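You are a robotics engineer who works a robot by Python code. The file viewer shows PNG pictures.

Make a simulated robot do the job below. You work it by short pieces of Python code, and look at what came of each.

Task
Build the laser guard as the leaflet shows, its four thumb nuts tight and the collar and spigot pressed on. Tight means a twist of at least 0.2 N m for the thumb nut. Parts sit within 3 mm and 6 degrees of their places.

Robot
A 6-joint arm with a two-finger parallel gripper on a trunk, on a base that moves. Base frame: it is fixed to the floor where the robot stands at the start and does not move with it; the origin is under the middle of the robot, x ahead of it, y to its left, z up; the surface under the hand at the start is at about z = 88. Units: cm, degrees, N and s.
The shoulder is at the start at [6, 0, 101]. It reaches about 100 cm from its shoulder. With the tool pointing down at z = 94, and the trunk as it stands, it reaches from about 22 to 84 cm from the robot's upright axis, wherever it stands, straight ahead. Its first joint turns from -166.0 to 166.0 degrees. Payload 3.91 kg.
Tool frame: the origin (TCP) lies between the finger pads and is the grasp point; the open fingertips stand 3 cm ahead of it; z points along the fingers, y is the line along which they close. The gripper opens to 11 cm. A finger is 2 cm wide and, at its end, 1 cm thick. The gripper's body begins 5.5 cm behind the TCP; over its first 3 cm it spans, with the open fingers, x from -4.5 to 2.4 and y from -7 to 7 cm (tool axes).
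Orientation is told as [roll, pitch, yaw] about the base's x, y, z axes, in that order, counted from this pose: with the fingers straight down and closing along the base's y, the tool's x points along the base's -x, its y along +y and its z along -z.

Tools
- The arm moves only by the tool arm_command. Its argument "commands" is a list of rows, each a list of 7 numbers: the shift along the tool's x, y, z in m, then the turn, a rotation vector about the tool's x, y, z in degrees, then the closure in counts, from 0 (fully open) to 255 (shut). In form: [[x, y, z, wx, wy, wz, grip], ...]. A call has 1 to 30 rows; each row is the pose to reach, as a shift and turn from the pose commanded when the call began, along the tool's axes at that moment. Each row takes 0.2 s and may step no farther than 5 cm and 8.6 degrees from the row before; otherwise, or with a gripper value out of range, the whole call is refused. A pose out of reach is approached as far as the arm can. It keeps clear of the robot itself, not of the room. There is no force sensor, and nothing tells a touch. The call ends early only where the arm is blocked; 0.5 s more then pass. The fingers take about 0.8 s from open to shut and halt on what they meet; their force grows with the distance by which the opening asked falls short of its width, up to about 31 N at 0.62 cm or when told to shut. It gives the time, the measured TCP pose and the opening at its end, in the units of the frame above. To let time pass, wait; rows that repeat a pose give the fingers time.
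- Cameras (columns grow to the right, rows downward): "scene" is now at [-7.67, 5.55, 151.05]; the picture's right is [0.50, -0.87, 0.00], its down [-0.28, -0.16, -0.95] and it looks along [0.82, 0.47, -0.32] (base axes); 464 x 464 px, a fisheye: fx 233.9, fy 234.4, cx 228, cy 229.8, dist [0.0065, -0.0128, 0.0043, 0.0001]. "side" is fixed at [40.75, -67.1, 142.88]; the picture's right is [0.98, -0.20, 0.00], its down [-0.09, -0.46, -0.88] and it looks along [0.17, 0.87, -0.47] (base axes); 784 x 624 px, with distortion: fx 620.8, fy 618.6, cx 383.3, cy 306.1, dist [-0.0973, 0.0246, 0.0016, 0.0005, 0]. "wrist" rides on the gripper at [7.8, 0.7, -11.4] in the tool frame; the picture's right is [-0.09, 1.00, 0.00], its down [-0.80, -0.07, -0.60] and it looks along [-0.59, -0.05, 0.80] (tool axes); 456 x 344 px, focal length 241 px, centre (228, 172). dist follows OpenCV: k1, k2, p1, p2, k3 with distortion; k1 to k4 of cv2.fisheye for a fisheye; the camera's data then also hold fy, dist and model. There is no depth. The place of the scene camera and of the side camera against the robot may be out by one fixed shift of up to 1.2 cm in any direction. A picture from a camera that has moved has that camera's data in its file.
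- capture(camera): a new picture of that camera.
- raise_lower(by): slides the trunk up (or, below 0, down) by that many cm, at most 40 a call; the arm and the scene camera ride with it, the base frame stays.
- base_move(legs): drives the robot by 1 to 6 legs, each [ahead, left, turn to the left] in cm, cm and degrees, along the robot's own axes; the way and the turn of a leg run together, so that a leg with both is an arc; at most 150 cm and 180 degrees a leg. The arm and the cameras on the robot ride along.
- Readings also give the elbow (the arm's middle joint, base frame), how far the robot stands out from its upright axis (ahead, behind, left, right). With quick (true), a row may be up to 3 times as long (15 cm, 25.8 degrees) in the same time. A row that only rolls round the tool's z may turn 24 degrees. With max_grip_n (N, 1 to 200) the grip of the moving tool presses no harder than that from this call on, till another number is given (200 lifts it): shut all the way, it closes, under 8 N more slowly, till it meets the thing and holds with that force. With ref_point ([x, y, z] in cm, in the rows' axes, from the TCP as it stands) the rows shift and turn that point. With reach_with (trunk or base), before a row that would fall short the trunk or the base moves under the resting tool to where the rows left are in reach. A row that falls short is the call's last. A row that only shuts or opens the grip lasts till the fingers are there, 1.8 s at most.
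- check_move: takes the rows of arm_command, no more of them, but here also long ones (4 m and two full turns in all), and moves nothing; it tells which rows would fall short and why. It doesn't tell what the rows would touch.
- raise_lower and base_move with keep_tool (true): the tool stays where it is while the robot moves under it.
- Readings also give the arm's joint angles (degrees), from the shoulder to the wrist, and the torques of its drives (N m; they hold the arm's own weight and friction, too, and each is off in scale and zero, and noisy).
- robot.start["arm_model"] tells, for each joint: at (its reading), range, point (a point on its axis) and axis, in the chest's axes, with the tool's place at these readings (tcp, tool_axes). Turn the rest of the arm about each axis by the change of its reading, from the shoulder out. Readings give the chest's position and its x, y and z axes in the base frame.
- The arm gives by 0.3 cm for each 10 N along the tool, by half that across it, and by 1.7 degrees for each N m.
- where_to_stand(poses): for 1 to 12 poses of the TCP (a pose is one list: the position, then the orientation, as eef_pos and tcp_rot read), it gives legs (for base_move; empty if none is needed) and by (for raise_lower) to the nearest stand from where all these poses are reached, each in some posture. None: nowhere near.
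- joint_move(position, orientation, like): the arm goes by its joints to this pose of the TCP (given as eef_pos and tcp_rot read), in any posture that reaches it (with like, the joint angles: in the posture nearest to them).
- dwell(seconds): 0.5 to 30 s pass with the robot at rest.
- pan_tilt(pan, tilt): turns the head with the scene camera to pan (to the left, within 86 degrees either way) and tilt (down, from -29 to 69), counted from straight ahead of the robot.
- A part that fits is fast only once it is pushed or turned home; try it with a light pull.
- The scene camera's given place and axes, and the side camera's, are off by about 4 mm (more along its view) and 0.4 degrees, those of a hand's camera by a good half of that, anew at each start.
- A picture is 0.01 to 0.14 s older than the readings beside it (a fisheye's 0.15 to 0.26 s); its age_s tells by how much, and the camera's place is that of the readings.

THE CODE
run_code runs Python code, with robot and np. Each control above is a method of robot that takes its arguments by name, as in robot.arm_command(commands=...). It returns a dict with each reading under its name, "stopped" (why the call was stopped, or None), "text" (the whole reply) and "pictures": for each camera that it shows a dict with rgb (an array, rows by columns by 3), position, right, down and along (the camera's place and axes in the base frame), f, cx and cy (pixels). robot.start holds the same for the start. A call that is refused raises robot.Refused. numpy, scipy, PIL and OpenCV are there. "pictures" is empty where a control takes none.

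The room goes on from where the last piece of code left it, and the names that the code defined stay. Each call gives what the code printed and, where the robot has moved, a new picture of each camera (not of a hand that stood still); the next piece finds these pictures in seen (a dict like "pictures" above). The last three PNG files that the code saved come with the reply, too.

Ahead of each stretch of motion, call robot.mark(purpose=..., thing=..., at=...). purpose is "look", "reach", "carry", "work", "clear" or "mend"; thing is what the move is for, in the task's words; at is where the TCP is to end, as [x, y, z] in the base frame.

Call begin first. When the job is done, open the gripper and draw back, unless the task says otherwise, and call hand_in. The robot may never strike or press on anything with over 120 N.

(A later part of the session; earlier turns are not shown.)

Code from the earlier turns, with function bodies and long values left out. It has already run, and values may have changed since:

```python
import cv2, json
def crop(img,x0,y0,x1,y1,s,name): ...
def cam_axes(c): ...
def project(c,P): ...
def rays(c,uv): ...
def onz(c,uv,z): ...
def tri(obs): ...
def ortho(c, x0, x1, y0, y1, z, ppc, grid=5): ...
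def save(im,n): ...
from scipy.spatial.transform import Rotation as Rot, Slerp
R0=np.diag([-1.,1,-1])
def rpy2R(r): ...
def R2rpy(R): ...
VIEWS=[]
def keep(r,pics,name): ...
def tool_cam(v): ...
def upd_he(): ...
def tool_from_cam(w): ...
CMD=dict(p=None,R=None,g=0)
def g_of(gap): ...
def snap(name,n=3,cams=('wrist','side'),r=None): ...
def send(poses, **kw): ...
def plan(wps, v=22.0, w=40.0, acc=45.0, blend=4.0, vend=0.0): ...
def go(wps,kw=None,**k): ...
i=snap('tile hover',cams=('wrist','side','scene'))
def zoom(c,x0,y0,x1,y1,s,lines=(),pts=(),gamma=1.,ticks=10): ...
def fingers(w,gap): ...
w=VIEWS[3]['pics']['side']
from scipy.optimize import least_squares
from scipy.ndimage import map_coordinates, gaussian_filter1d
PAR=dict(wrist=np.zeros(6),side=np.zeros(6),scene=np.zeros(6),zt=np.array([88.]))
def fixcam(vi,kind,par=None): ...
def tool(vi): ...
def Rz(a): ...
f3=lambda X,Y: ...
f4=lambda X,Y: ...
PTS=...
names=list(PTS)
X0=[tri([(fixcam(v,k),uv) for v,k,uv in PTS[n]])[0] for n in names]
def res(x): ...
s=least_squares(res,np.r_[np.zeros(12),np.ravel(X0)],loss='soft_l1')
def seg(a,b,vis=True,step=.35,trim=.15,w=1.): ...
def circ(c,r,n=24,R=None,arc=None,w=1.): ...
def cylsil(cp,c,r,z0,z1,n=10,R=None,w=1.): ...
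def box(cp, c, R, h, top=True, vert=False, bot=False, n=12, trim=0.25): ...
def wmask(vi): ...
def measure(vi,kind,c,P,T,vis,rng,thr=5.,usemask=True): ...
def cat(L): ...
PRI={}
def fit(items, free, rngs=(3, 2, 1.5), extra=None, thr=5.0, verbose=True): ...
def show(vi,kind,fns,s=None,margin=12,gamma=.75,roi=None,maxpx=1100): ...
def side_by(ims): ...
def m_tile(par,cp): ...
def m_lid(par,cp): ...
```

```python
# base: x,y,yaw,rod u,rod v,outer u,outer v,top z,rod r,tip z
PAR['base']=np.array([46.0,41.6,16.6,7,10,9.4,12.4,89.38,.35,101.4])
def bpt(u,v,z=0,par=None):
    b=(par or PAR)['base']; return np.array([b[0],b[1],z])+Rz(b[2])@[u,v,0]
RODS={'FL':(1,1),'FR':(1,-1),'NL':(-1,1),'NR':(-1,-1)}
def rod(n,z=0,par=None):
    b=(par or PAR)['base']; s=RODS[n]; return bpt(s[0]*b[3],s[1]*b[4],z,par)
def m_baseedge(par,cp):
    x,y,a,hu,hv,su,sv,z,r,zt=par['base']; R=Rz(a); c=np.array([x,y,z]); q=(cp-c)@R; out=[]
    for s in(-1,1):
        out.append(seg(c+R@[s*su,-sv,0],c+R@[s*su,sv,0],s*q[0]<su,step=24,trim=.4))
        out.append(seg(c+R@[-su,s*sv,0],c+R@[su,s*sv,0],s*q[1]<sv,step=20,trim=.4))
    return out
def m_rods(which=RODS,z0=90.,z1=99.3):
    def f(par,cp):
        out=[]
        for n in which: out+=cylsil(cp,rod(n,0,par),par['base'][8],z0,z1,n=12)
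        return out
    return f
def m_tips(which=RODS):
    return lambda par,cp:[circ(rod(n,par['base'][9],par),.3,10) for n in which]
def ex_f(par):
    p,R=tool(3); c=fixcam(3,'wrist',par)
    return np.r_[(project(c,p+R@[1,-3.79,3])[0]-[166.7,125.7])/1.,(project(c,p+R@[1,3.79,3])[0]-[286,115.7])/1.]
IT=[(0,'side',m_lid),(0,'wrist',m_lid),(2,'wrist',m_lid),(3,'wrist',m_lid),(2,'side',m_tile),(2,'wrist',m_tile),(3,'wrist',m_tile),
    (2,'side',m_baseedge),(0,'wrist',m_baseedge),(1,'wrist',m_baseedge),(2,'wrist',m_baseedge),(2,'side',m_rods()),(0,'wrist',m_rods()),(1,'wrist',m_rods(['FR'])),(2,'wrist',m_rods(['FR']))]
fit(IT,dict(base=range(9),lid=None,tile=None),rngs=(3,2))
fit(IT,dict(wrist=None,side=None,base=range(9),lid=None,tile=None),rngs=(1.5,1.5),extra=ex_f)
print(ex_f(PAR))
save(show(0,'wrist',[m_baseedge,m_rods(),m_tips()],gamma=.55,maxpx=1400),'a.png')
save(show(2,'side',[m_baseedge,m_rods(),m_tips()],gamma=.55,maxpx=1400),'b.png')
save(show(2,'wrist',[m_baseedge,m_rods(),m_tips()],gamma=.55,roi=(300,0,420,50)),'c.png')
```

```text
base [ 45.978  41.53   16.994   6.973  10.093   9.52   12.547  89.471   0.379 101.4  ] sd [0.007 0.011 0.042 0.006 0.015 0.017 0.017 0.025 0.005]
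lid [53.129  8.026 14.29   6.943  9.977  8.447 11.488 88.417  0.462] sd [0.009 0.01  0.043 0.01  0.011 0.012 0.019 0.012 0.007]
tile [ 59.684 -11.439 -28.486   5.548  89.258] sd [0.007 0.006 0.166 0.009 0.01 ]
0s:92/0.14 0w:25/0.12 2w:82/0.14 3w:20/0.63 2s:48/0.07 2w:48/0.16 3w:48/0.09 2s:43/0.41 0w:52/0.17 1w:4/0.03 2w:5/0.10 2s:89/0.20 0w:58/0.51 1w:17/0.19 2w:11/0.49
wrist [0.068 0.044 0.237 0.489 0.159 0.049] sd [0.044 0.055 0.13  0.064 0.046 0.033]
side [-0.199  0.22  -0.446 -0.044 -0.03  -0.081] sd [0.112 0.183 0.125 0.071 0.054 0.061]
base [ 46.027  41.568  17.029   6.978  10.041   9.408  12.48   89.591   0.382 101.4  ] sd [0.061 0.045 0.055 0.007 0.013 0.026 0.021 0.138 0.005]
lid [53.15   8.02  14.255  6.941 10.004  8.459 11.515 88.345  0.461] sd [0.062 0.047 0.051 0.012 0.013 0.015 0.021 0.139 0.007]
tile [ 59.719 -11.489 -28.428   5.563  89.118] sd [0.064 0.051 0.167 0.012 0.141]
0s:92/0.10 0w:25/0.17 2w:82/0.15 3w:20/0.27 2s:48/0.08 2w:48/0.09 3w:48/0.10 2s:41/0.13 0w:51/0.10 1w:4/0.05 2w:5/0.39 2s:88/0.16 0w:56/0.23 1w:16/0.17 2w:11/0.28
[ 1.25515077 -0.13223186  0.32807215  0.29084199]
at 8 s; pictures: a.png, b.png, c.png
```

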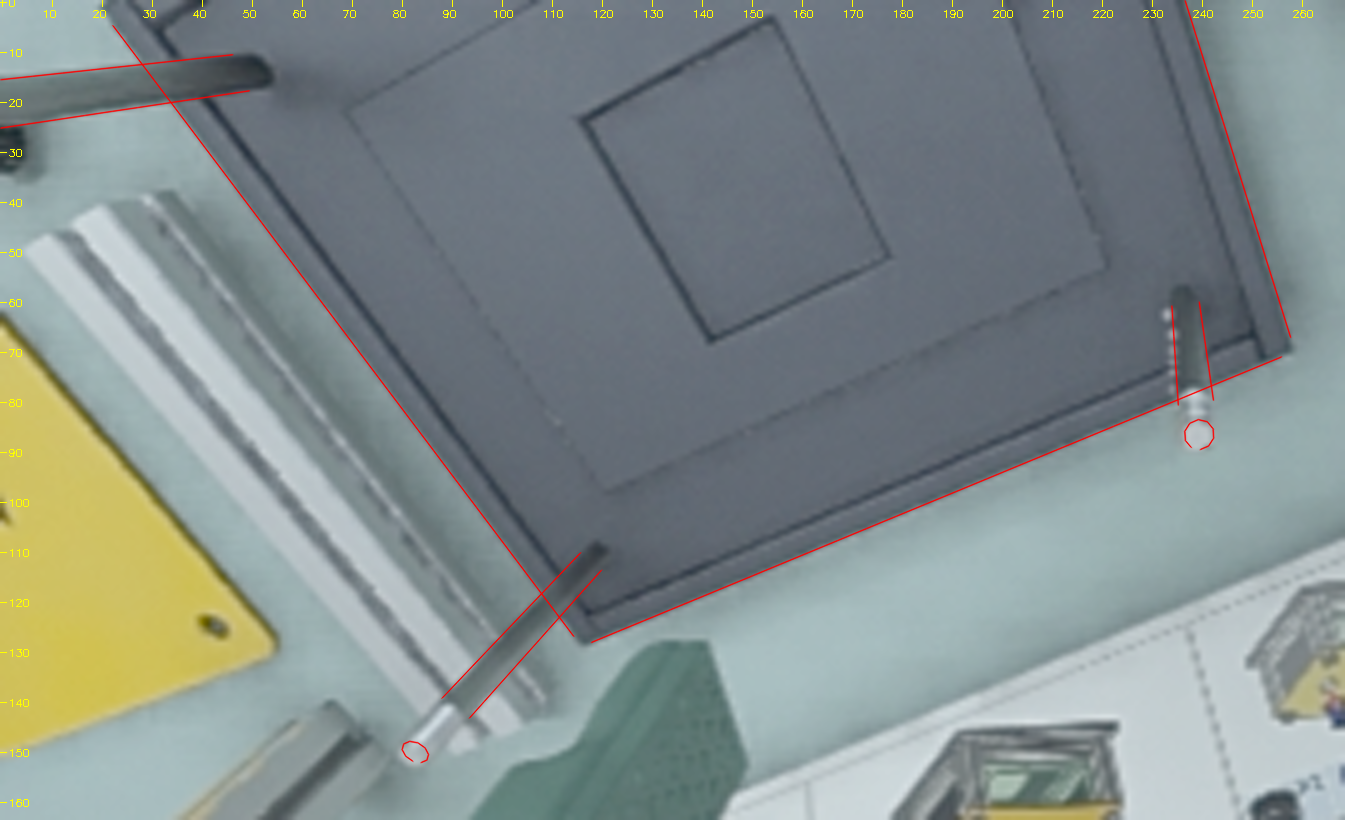

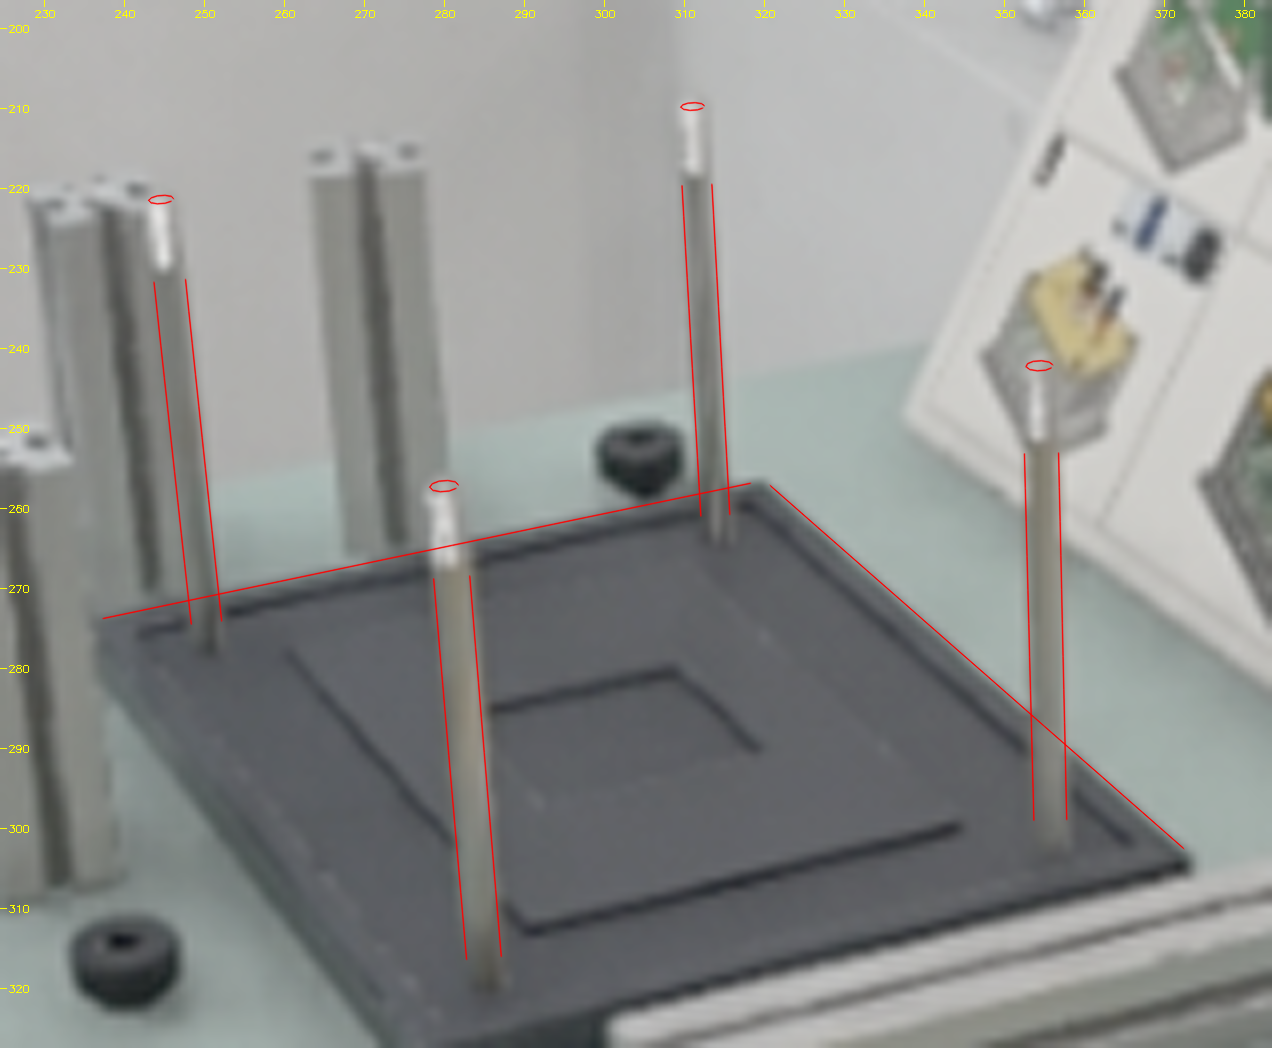

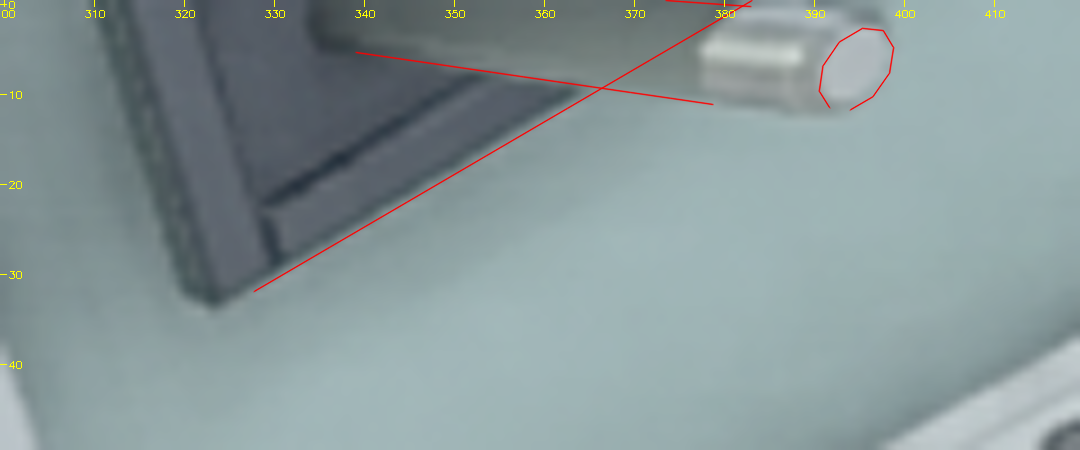

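```python
def sync(vi=-1):
    CMD['p'],CMD['R']=tool(vi)
def grip(g,n=None,rows=1):
    kw={} if n is None else dict(max_grip_n=n)
    return send([(CMD['p'],CMD['R'],g)]*rows,**kw)
sync(3)
t=PAR['tile']
robot.mark(purpose='reach',thing='white tile',at=[t[0],t[1],91.55])
go([([t[0],t[1],95],t[2],g_of(7)),([t[0],t[1],91.55],t[2],g_of(6.6),8)],v=14)
grip(255)
i=snap('tile gripped')
save(show(i,'wrist',[m_tile],margin=40),'a.png'); save(show(i,'side',[m_tile],margin=30),'b.png')
```

```text
STOPPED time: 9.8
eef_pos: [59.84, -11.64, 92.38]
tcp_rot: [0.1, 0.1, -28.2]
finger_gap: 6.79
joint angles: [12.6, 32.2, 0.0, 98.1, 0.1, 49.7, 15.5]
joint torques: [2.43, -14.18, -0.86, -4.56, -0.75, 0.61, -0.37]
elbow: [37.25, 0.12, 139.9]
joints allow a turn about the tool's z of: [150.0, -180.0]
trunk travel left (down, up): [-42.5, 11.5]
robot x, y, heading: [13.11, 4.08, 0.2]
stands out: [53.3, 28.0, 28.0, 28.0]
chest position: [13.28, 4.08, 100.98]
chest axes: [[1.0, 0.0014, -0.0009], [-0.0014, 1.0, 0.0004], [0.0009, -0.0004, 1.0]]
head pan, tilt: [29.7, 18.7]
stopped in row 5: the arm was blocked; the commanded pose is now the measured one
Traceback (most recent call last):
  File "code13", line 10, in <module>
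    go([([t[0],t[1],95],t[2],g_of(7)),([t[0],t[1],91.55],t[2],g_of(6.6),8)],v=14)
    ~~^^^^^^^^^^^^^^^^^^^^^^^^^^^^^^^^^^^^^^^^^^^^^^^^^^^^^^^^^^^^^^^^^^^^^^^^^^^
  File "code7", line 77, in go
    def go(wps,kw=None,**k): return send(plan(wps,**k),**(kw or {}))
                                    ~~~~^^^^^^^^^^^^^^^^^^^^^^^^^^^^
  File "code7", line 37, in send
    print('STOPPED',r['text']); raise RuntimeError(r['stopped'])
                                ^^^^^^^^^^^^^^^^^^^^^^^^^^^^^^^^
RuntimeError: stopped in row 5: the arm was blocked; the commanded pose is now the measured one
at 10 s; pictures: scene, wrist, side
```

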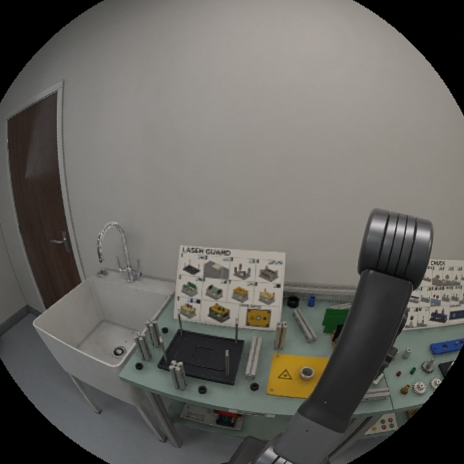

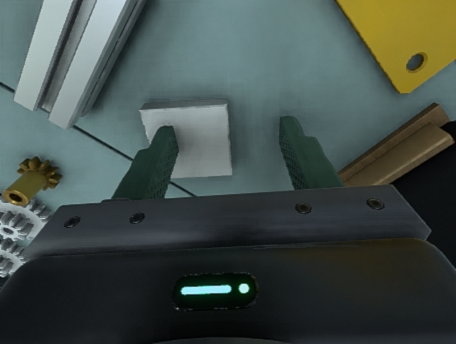

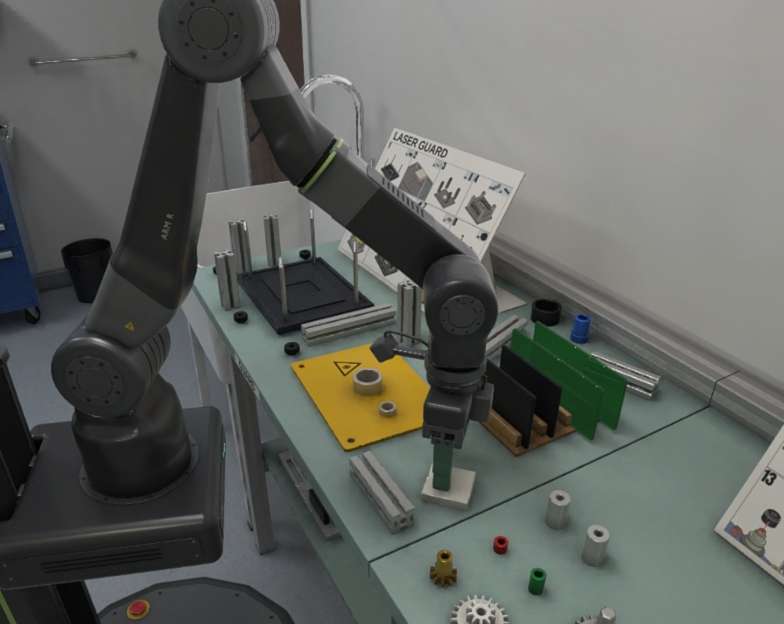

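```python
i=snap('tile blocked'); sync(i)
c=fixcam(i,'wrist')
print(onz(c,[[139.5,110],[228,104],[231.5,175]],89.15))
q=onz(c,[[139.5,110],[228,104],[231.5,175]],89.15); ctr=(q[0]+q[2])/2; d=q[2]-q[1]
PAR['tile0']=PAR['tile'].copy()
def m_tile0(par,cp):
    x,y,a,L,z=par['tile0']; return box(cp,[x,y,z-.55],Rz(a),[L/2,L/2,.55])
IT=[(v,k,m_tile0 if f is m_tile else f) for v,k,f in IT]
PAR['tile'][:3]=[ctr[0],ctr[1],np.degrees(np.arctan2(d[1],d[0]))]
fit([(i,'wrist',m_tile),(i,'side',m_tile)],dict(tile=[0,1,2]))
save(show(i,'wrist',[m_tile],margin=40),'a.png'); save(show(i,'side',[m_tile],margin=30),'b.png')
a=VIEWS[3]['pics']['side']['rgb'].astype(int);b=VIEWS[i]['pics']['side']['rgb'].astype(int)
save(np.clip(np.abs(a-b)*4,0,255).astype(np.uint8),'c.png')
```

```text
view 4 tile blocked tool [ 59.79 -11.62  92.45] [  0.02   0.02 -28.13] | cmd [ 59.72 -11.49  91.55] [  0.     0.   -28.43] | err [ 0.07 -0.13  0.9 ] gap 6.79
[[ 55.40100893 -15.42972408  89.15      ]
 [ 58.13777674 -10.51564227  89.15      ]
 [ 62.96279719 -13.35333606  89.15      ]]
tile [ 59.165 -14.394 -29.187   5.563  89.118] sd [0.007 0.008 0.19 ]
4w:37/0.23 4s:44/0.18
at 10 s; pictures: a.png, b.png, c.png
```

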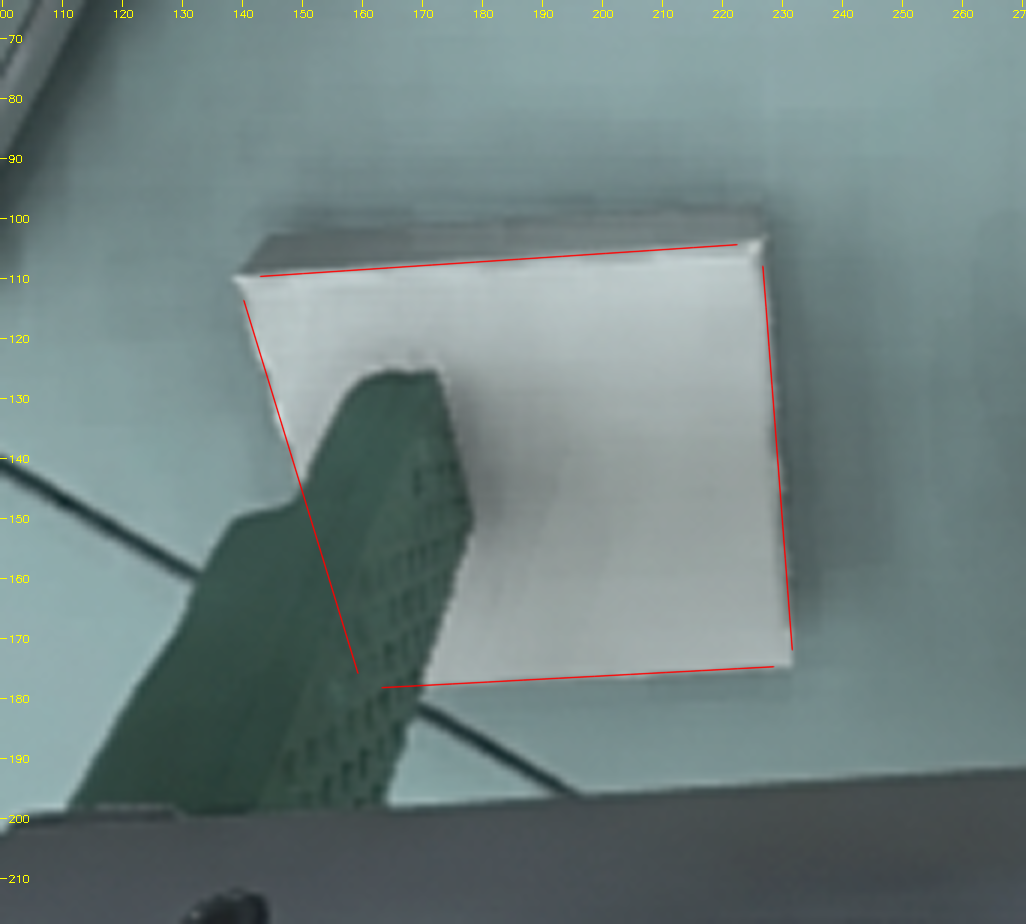

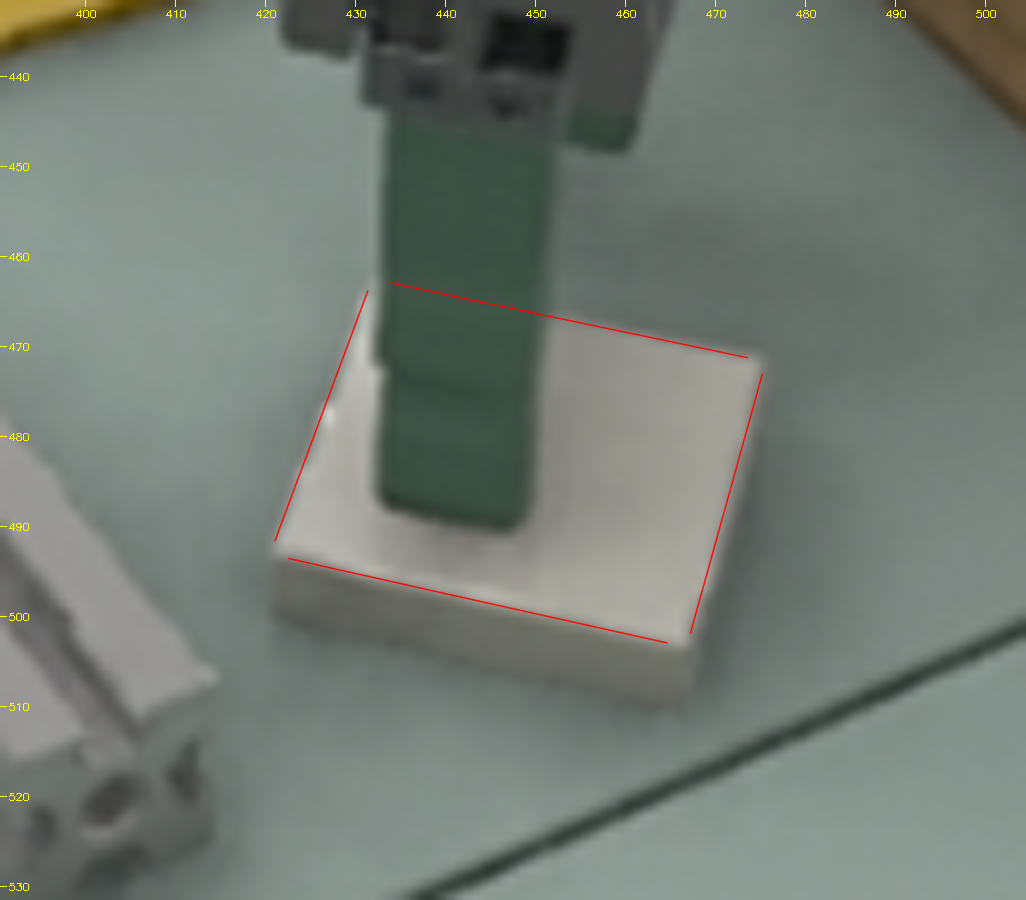

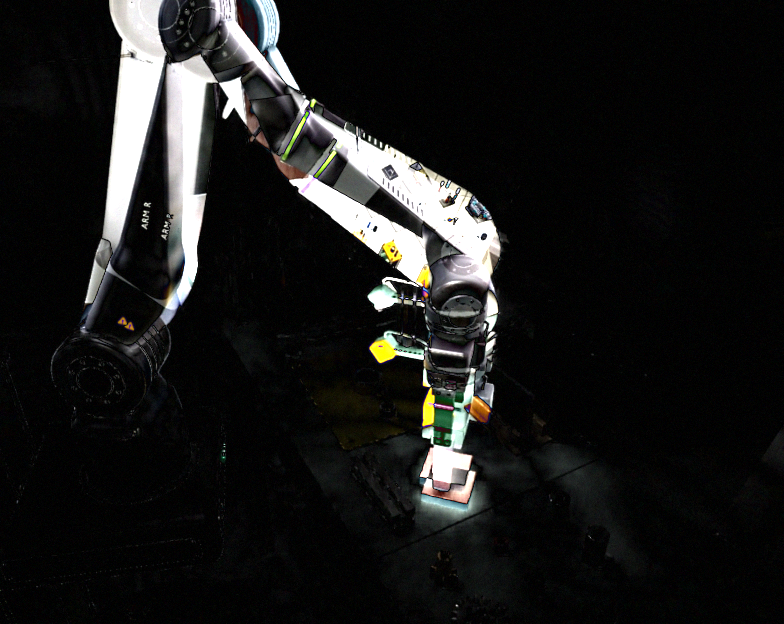

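```python
c=fixcam(3,'wrist'); print('rail corner',onz(c,[f3(300,291),f3(193,222)],91.05))
t=PAR['tile']
robot.mark(purpose='mend',thing='white tile',at=[t[0],t[1],91.55])
go([(CMD['p']+[0,0,.9],None,g_of(7)),([t[0],t[1],93.0],t[2],g_of(7))],v=10,blend=.8)
i=snap('tile over'); sync(i)
fit([(i,'wrist',m_tile),(i,'side',m_tile)],dict(tile=[0,1,2]))
save(show(i,'wrist',[m_tile],margin=40),'a.png')
```

```text
rail corner [[ 53.70226887 -18.82673105  91.05      ]
 [ 51.06656428 -19.68602632  91.05      ]]
t 11.6 eef [59.14, -14.45, 93.1] [-0.1, -0.1, -29.0] gap 7.51 q [16.3, 32.0, 0.0, 96.9, -0.1, 51.0, 12.8] tq [1.91, -14.79, -0.56, -4.87, -0.94, 0.63, -0.28]
view 5 tile over tool [ 59.23 -14.37  93.08] [ -0.04  -0.04 -29.02] | cmd [ 59.16 -14.39  93.  ] [  0.     0.   -29.19] | err [0.07 0.02 0.08] gap 7.51
tile [ 59.173 -14.347 -28.914   5.563  89.118] sd [0.007 0.007 0.179]
5w:48/0.22 5s:38/0.34
at 12 s; pictures: scene, wrist, side, a.png
```

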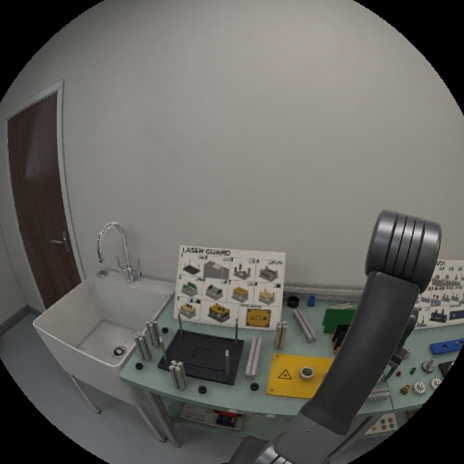

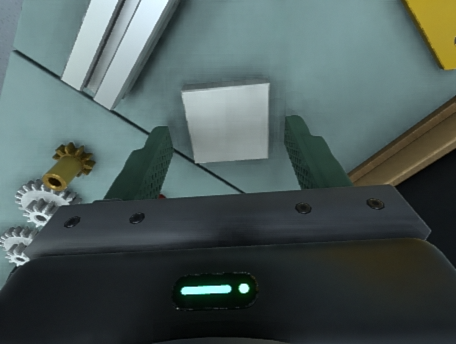

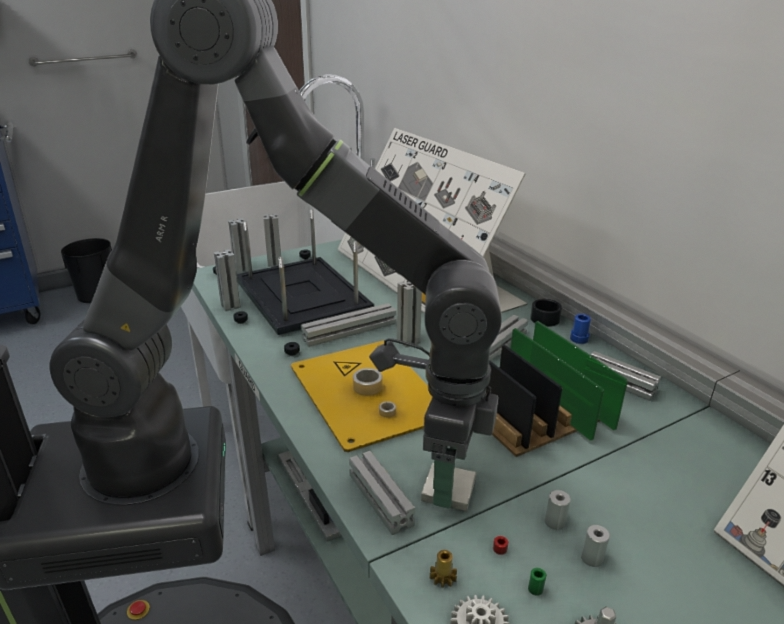

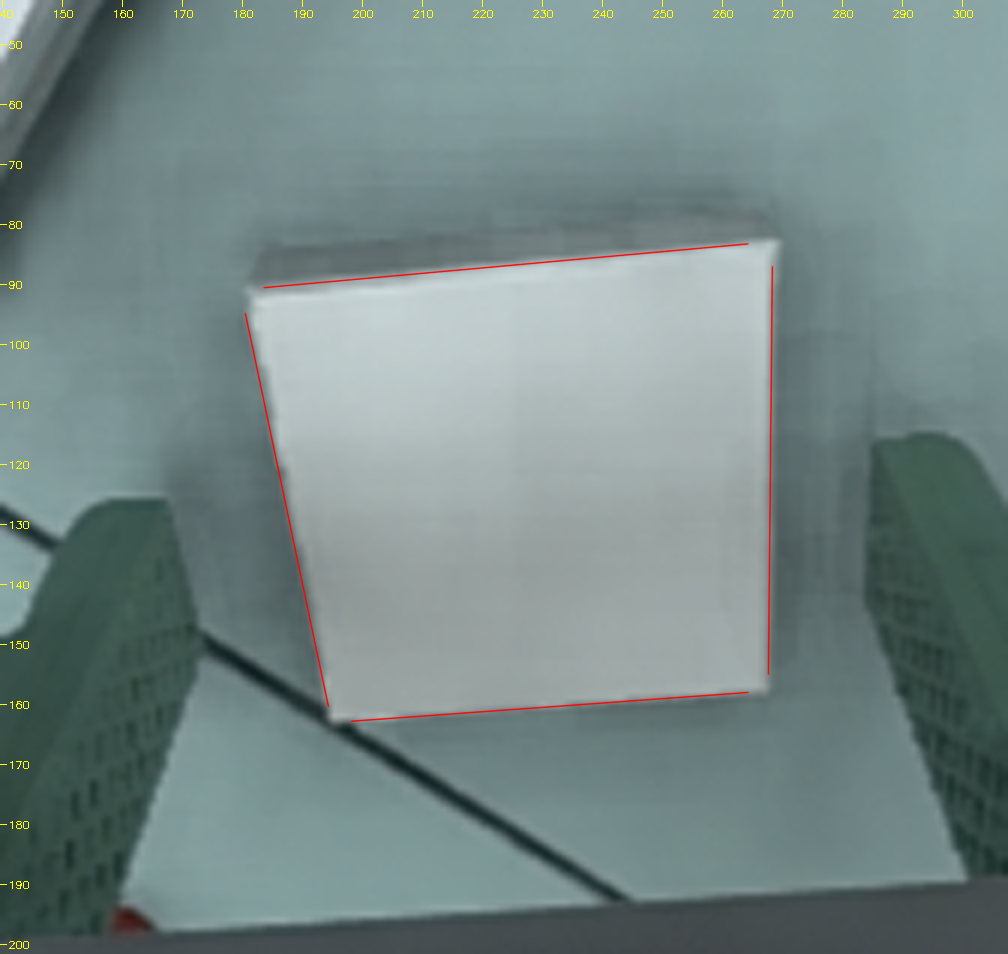

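```python
_plan=plan
def plan(wps,**k):
    out=_plan(wps,**k)
    # the grip changes in one step, as its leg begins
    gs=[CMD['g']]
    for wp in wps: gs.append(wp[2] if len(wp)>2 and wp[2] is not None else gs[-1])
    res=[];j=0;lev=[gs[0]]
    for g in gs[1:]:
        if abs(g-lev[-1])>1e-6: lev.append(g)
    for p,R,g in out:
        while j<len(lev)-1 and abs(g-lev[j])>.12*abs(lev[j+1]-lev[j]) and (g-lev[j])*(lev[j+1]-lev[j])>0 and (j==0 or reached): j+=1; reached=False
        if j>0 and (abs(g-lev[j])<.2*abs(lev[j]-lev[j-1]) or (g-lev[j])*(lev[j]-lev[j-1])>0): reached=True
        res.append((p,R,lev[j]))
    res[-1]=(res[-1][0],res[-1][1],lev[-1])
    return res
t=PAR['tile']
robot.mark(purpose='reach',thing='white tile',at=[t[0],t[1],91.55])
go([([t[0],t[1],91.55],t[2],None)],v=6)
grip(255)
i=snap('tile gripped')
fit([(i,'wrist',m_tile),(i,'side',m_tile)],dict(tile=[0,1,2]))
save(show(i,'wrist',[m_tile],margin=40),'a.png'); save(show(i,'side',[m_tile],margin=30),'b.png')
```

```text
t 12.5 eef [59.06, -14.38, 91.31] [-0.1, 0.0, -29.0] gap 7.01 q [16.3, 33.7, 0.0, 97.8, -0.1, 48.5, 12.8] tq [1.85, -14.41, -0.66, -3.79, -0.79, 0.51, -0.3]
t 13.7 eef [59.21, -14.29, 91.39] [-0.2, 0.2, -29.0] gap 5.55 q [16.2, 33.7, 0.0, 97.6, -0.1, 48.8, 12.9] tq [1.84, -15.33, -0.6, -4.57, -0.91, 0.6, -0.31]
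view 6 tile gripped tool [ 59.1  -14.34  91.44] [ -0.07   0.21 -28.96] | cmd [ 59.17 -14.35  91.55] [  0.     0.   -28.91] | err [-0.07  0.01 -0.11] gap 5.55
tile [ 59.061 -14.372 -29.163   5.563  89.118] sd [0.008 0.01  0.174]
6w:33/0.14 6s:33/0.89
at 14 s; pictures: scene, wrist, side, a.png, b.png
```

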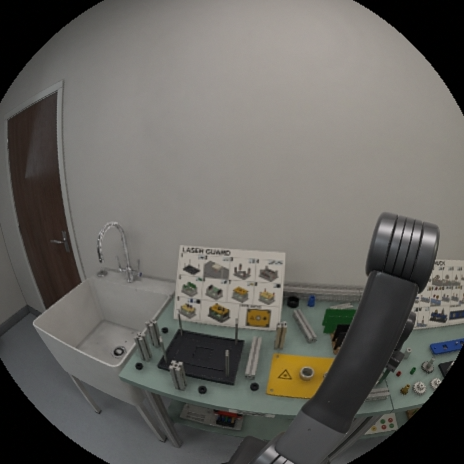

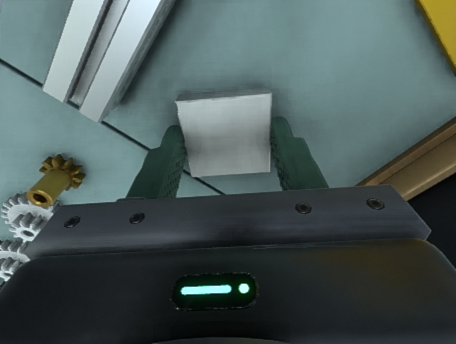

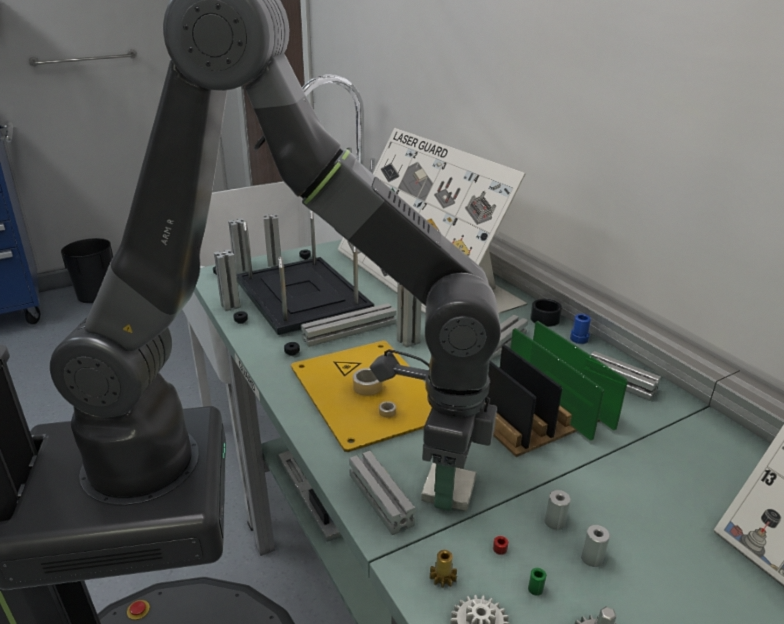

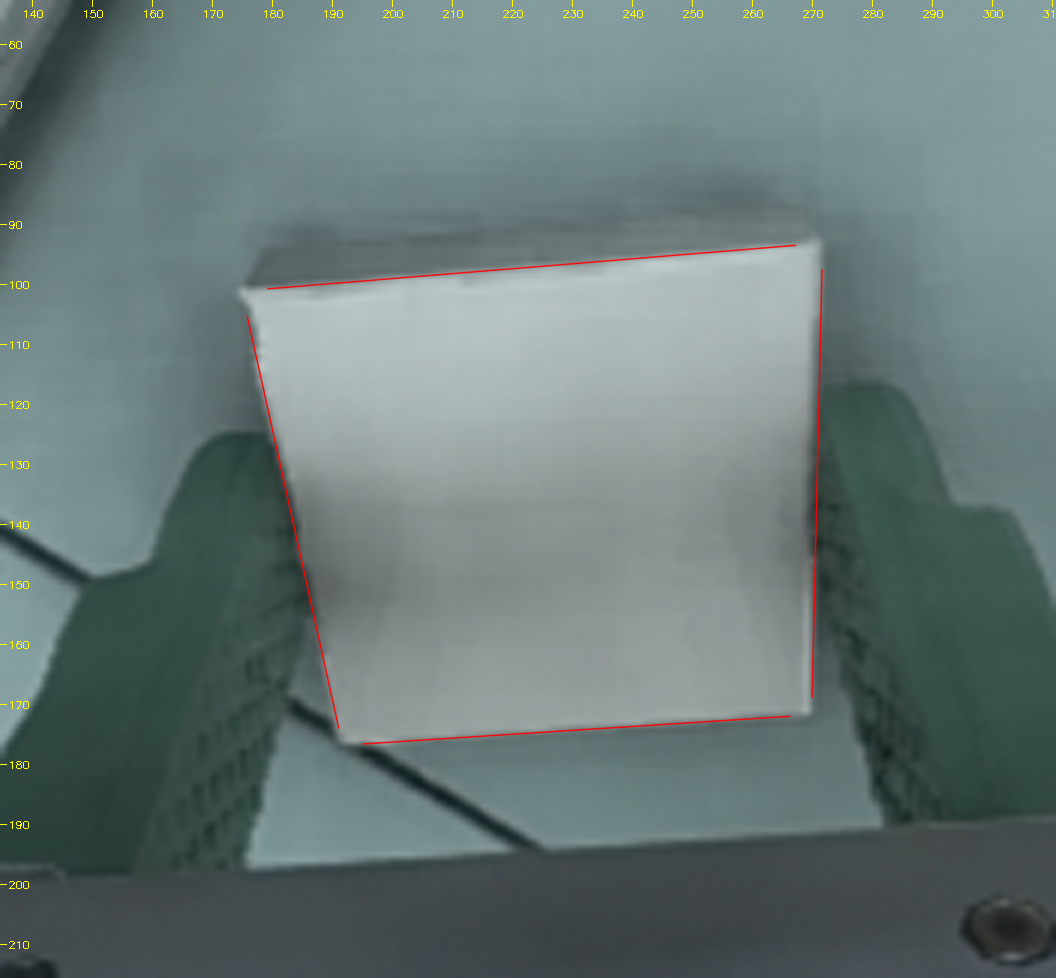

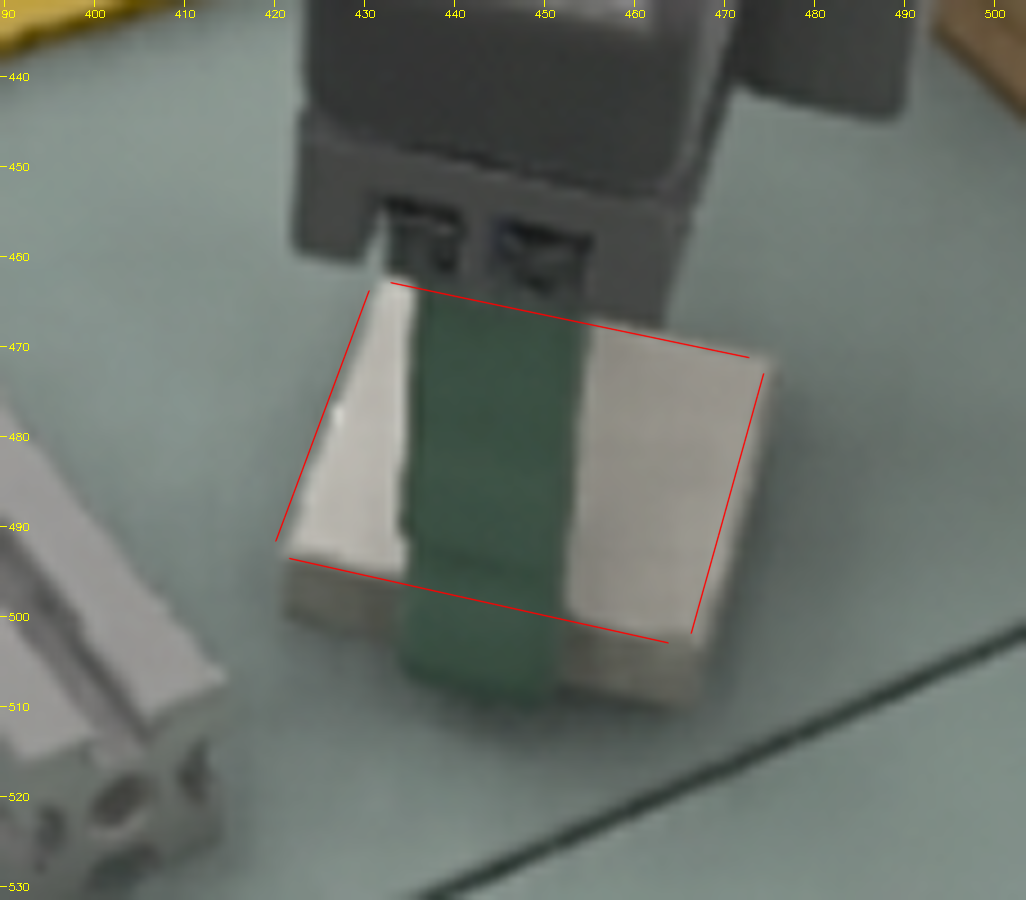

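```python
def vcorr(vi,par):
    return par.get('v%d'%vi,np.zeros(6))
def rawcam(vi,par):
    c=dict(VIEWS[vi]['pics']['wrist']); d=vcorr(vi,par); A=cam_axes(c)@Rot.from_rotvec(d[3:],degrees=True).as_matrix().T
    c.update(position=np.array(c['position'],float)+d[:3],right=A[0],down=A[1],along=A[2]); return c
def fixcam(vi,kind,par=None):
    par=par or PAR; vi%=len(VIEWS); c=rawcam(vi,par) if kind=='wrist' else dict(VIEWS[vi]['pics'][kind]); d=par[kind]; A=cam_axes(c)
    pos=np.array(c['position'],float)+d[:3]@A
    A=Rot.from_rotvec(d[3:],degrees=True).as_matrix()@A
    c.update(position=pos,right=A[0],down=A[1],along=A[2]); return c
def tool(vi,par=None): return tool_from_cam(rawcam(vi%len(VIEWS),par or PAR))
def vfree(*vs):
    out={}
    for v in vs:
        k='v%d'%v; PAR.setdefault(k,np.zeros(6)); PRI[k]=(np.zeros(6),np.array([.06]*3+[.08]*3)); out[k]=None
    return out
robot.mark(purpose='carry',thing='white tile',at=[46.0,41.6,92.3])
p=CMD['p']
go([(p+[0,0,5],None,None,12),([52,8,108],-5,None),([46.0,39,108.5],17,None),([46.0,41.6,102.5],17,None,12)],blend=[2.5,10,3])
i=snap('tile above pocket')
save(show(i,'wrist',[m_baseedge,m_rods(),m_tips()],gamma=.55,roi=(0,0,456,220),s=3),'a.png')
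```

```text
t 18.5 eef [46.06, 41.78, 102.43] [-0.1, 0.1, 16.9] gap 5.55 q [-62.4, 26.4, 0.0, 86.7, 0.1, 66.9, 45.7] tq [2.41, -14.79, -0.68, -6.72, -1.04, 0.58, -0.35]
view 7 tile above pocket tool [ 46.12  41.82 102.32] [-0.01  0.24 16.8 ] | cmd [ 46.   41.6 102.5] [ 0.  0. 17.] | err [ 0.12  0.22 -0.18] gap 5.55
at 19 s; pictures: scene, wrist, side, a.png
```

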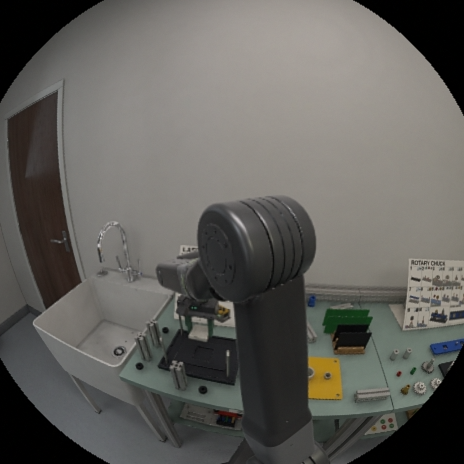

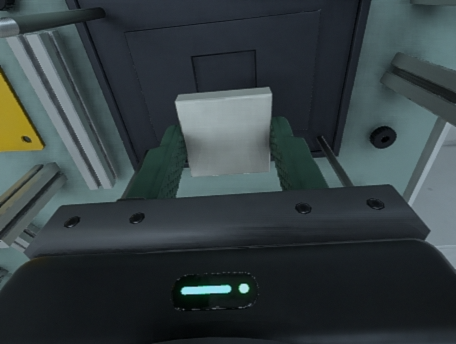

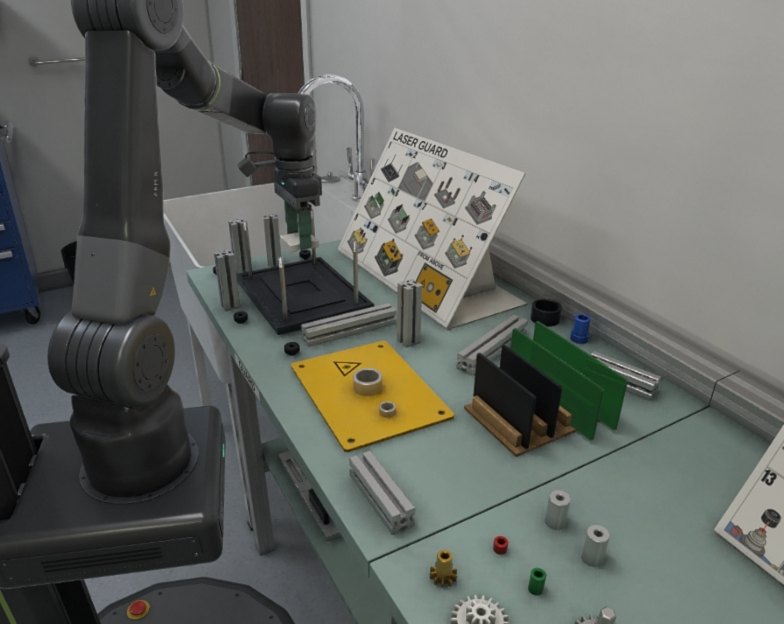

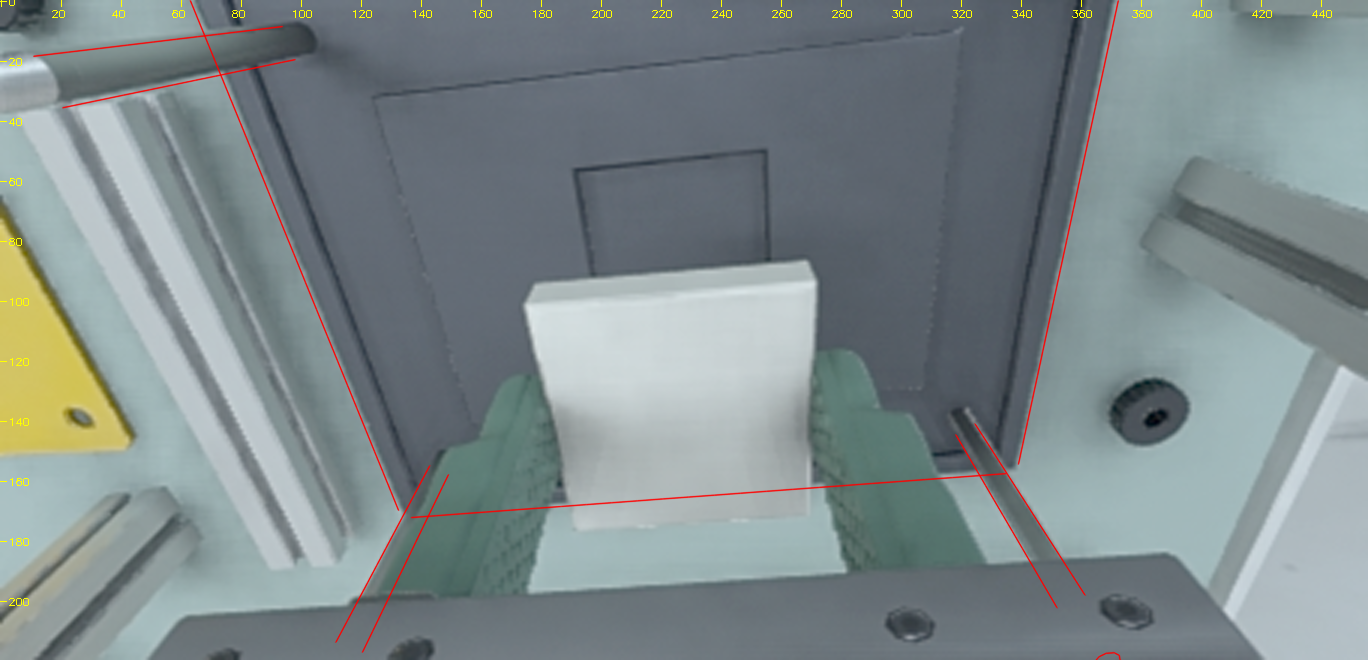

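```python
def measure(vi,kind,c,P,T,vis,rng,thr=5.,usemask=True):
    img=VIEWS[vi]['pics'][kind]['rgb'].astype(float); H,W=img.shape[:2]
    uv=project(c,P); t=project(c,P+T*.05)-uv; t/=np.linalg.norm(t,axis=1,keepdims=True)+1e-12; n=np.c_[-t[:,1],t[:,0]]
    ok=(vis!=0)&(uv[:,0]>2)&(uv[:,0]<W-3)&(uv[:,1]>2)&(uv[:,1]<H-3)&(((P-c['position'])@c['along'])>1)
    if kind=='wrist' and usemask:
        m=VIEWS[vi].setdefault('mask',None)
        if m is None: m=VIEWS[vi]['mask']=wmask(vi)
        ok&=m[np.clip(uv[:,1],0,H-1).astype(int),np.clip(uv[:,0],0,W-1).astype(int)]>0
    for (k2,poly,dist_) in VIEWS[vi].get('occ',[]):
        if k2==kind:
            far=np.linalg.norm(P-c['position'],axis=1)>dist_
            ok&=~(far&np.array([cv2.pointPolygonTest(poly,(float(a),float(b)),True)>-2.5 for a,b in uv]))
    s=np.arange(-rng-2,rng+2.01,.25); prof=0
    for o in(-1.,0,1.):
        q=uv[:,None,:]+n[:,None,:]*s[None,:,None]+t[:,None,:]*o
        prof=prof+np.stack([map_coordinates(img[...,k],[q[...,1],q[...,0]],order=1,mode='nearest') for k in range(3)],-1)/3
    G=np.linalg.norm(gaussian_filter1d(prof,2.2,axis=1,order=1),axis=2)*4/np.sqrt(3)
    G2=gaussian_filter1d(prof.mean(2),3.,axis=1,order=2)*16*2
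    G=np.where((vis<0)[:,None],G2,G)
    Gw=G*np.exp(-.5*(s/(rng*1.3))**2); pk=np.zeros_like(G,bool); pk[:,1:-1]=(G[:,1:-1]>=G[:,:-2])&(G[:,1:-1]>G[:,2:])
    Gw=np.where(pk&(np.abs(s)<=rng),Gw,0); j=np.clip(Gw.argmax(1),1,len(s)-2); ii=np.arange(len(j))
    a,b,d=G[ii,j-1],G[ii,j],G[ii,j+1]; off=s[j]+.25*np.clip(.5*(a-d)/(a-2*b+d-1e-9),-1,1)
    ok&=(Gw[ii,j]>0)&(b>thr)
    return ok,uv+n*off[:,None],n
def occlude(vi,kind,P):
    c=fixcam(vi,kind); P=np.array(P); VIEWS[vi].setdefault('occ',[]).append((kind,cv2.convexHull(project(c,P).astype(np.float32)),np.linalg.norm(P-c['position'],axis=1).max()+.1))
def corners(c,R,h): return np.array([np.array(c)+R@(np.array(h)*[a,b,d]) for a in(-1,1) for b in(-1,1) for d in(-1,1)])
# inner lines: pocket half, island half u,v, rim inner half u,v, step depth, pocket offset u,v
PAR['inner']=np.array([2.9,5.35,8.35,8.65,11.65,.3,0,0]); PRI['inner']=(PAR['inner'].copy(),np.array([.3,.3,.3,.3,.3,.15,.3,.3]))
def m_inner(par,cp):
    x,y,a=par['base'][:3]; z=par['base'][7]; R=Rz(a); c=np.array([x,y,z]); q=(cp-c)@R; hp,iu,iv,ru,rv,dz,pu,pv=par['inner']; out=[]
    for (hu,hv,sg,n,off) in((hp,hp,-1,10,np.array([pu,pv,0])),(iu,iv,1,16,np.zeros(3)),(ru,rv,-1,20,np.zeros(3))):
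        for s in(-1,1):
            wall=sg*(s*q[0]-hu)>0; zz=-dz/2*wall
            out.append(seg(c+R@(off+[s*hu,-hv,zz]),c+R@(off+[s*hu,hv,zz]),step=n,trim=.4,w=-1. if wall else -.5))
            wall=sg*(s*q[1]-hv)>0; zz=-dz/2*wall
            out.append(seg(c+R@(off+[-hu,s*hv,zz]),c+R@(off+[hu,s*hv,zz]),step=n,trim=.4,w=-1. if wall else -.5))
    return out
PAR['h_tile']=np.array([0,0,2.3,0,0,0.])
def held(vi,key,par=None):
    par=par or PAR; p,R=tool(vi,par); h=par[key]
    return p+R@h[:3], R@Rot.from_rotvec(h[3:6],degrees=True).as_matrix()@R0
def m_htile(vi):
    def f(par,cp):
        c,R=held(vi,'h_tile',par); L=par['tile'][3]; return box(cp,c-R[:,2]*.55,R,[L/2,L/2,.55])
    return f
c_,R_=held(7,'h_tile'); occlude(7,'wrist',corners(c_-[0,0,.55],R_,[2.8,2.8,.55]))
PAR['base'][7]=89.35; PAR['tile']=np.array([59.17,-14.36,-29,5.56,89.15])
def m_tile1(par,cp):
    x,y,a=par['tile'][:3]; L,z=par['tile0'][3:]; return box(cp,[x,y,z-.55],Rz(a),[L/2,L/2,.55])
IT+=[(7,'wrist',m_baseedge),(7,'wrist',m_rods(['NR','FL'])),(7,'wrist',m_lid),(7,'wrist',m_inner),(0,'wrist',m_inner),(2,'side',m_inner),(5,'wrist',m_tile1),(6,'wrist',m_tile1),(4,'wrist',m_lid),(4,'wrist',m_tile1),(0,'wrist',m_tips(['FL','FR'])),(2,'wrist',m_tips(['FR']))]
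def ex_f(par):
    p,R=tool(3,par); c=fixcam(3,'wrist',par); b=par['base']; l=par['lid']
    return np.r_[(project(c,p+R@[1,-3.79,3])[0]-[166.7,125.7])/1.,(project(c,p+R@[1,3.79,3])[0]-[286,115.7])/1.,(b[3]-7)/.005,(b[4]-10)/.005,(l[3]-7)/.01,(l[4]-10)/.01]
import time;t0=time.time()
fit(IT,dict(wrist=None,side=None,base=None,inner=None,lid=None,tile0=None,tile=[0,1,2],**vfree(0,1,2,3,4,5,6,7)),rngs=(2.5,1.5),extra=ex_f)
print(time.time()-t0,ex_f(PAR))
fit([(7,'wrist',m_htile(7))],dict(h_tile=[0,1,2,5]))
save(show(7,'wrist',[m_baseedge,m_rods(),m_inner,m_htile(7)],gamma=.55,roi=(0,0,456,220),s=3),'a.png')
```

```text
wrist [0.091 0.103 0.251 0.278 0.101 0.075] sd [0.045 0.055 0.129 0.064 0.072 0.06 ]
side [-0.344  0.075 -0.728  0.073 -0.088 -0.016] sd [0.127 0.164 0.123 0.06  0.066 0.059]
base [ 45.963  41.562  17.202   6.997  10.002   9.424  12.465  89.465   0.382 101.422] sd [0.071 0.052 0.068 0.004 0.005 0.02  0.019 0.136 0.004 0.135]
inner [ 2.92   5.441  8.432  8.548 11.588  0.271 -0.034 -0.002] sd [0.008 0.011 0.018 0.019 0.017 0.053 0.013 0.012]
lid [53.092  8.041 14.393  6.989 10.008  8.519 11.547 88.217  0.46 ] sd [0.065 0.054 0.075 0.008 0.008 0.013 0.021 0.134 0.005]
tile0 [ 59.712 -11.492 -28.342   5.587  89.007] sd [0.069 0.06  0.178 0.012 0.134]
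tile [ 59.194 -14.365 -29.109   5.56   89.15 ] sd [0.066 0.06  0.133]
v0 [-0.006 -0.035 -0.114 -0.004  0.006  0.014] sd [0.043 0.04  0.042 0.058 0.059 0.05 ]
v1 [ 0.001  0.024 -0.017  0.042 -0.013  0.002] sd [0.048 0.053 0.057 0.064 0.069 0.075]
v2 [ 0.02   0.057  0.086  0.009  0.003 -0.018] sd [0.036 0.043 0.039 0.058 0.06  0.051]
v3 [-0.04  -0.014  0.003 -0.029  0.027  0.02 ] sd [0.04  0.04  0.039 0.069 0.072 0.063]
v4 [-0.002  0.015 -0.051  0.016  0.028  0.01 ] sd [0.035 0.035 0.038 0.072 0.074 0.073]
v5 [-0.035 -0.032  0.026 -0.002  0.037 -0.023] sd [0.036 0.036 0.038 0.075 0.075 0.075]
v6 [ 0.058  0.018  0.01   0.012 -0.031  0.007] sd [0.036 0.036 0.038 0.076 0.075 0.075]
v7 [ 0.008 -0.029  0.056 -0.008 -0.062 -0.012] sd [0.038 0.042 0.033 0.061 0.059 0.052]
0s:92/0.11 0w:25/0.09 2w:82/0.12 3w:20/0.20 2s:48/0.09 2w:48/0.08 3w:48/0.10 2s:41/0.09 0w:51/0.06 1w:4/0.04 2w:5/0.10 2s:90/0.14 0w:52/0.18 1w:17/0.11 2w:10/0.29 7w:32/0.07 7w:31/0.16 7w:17/0.12 7w:83/0.13 0w:131/0.06 2s:92/0.13 5w:48/0.18 6w:33/0.09 4w:15/0.10 4w:37/0.16 0w:20/0.38 2w:10/0.59
24.94132351875305 [ 0.53394672 -0.14003613 -0.40795234  0.33100687 -0.57246813  0.47077477 -1.06198451  0.81978273]
h_tile [-0.005 -0.015  2.356  0.     0.     0.211] sd [0.015 0.01  0.032 0.171]
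7w:33/0.21
at 19 s; pictures: a.png
```

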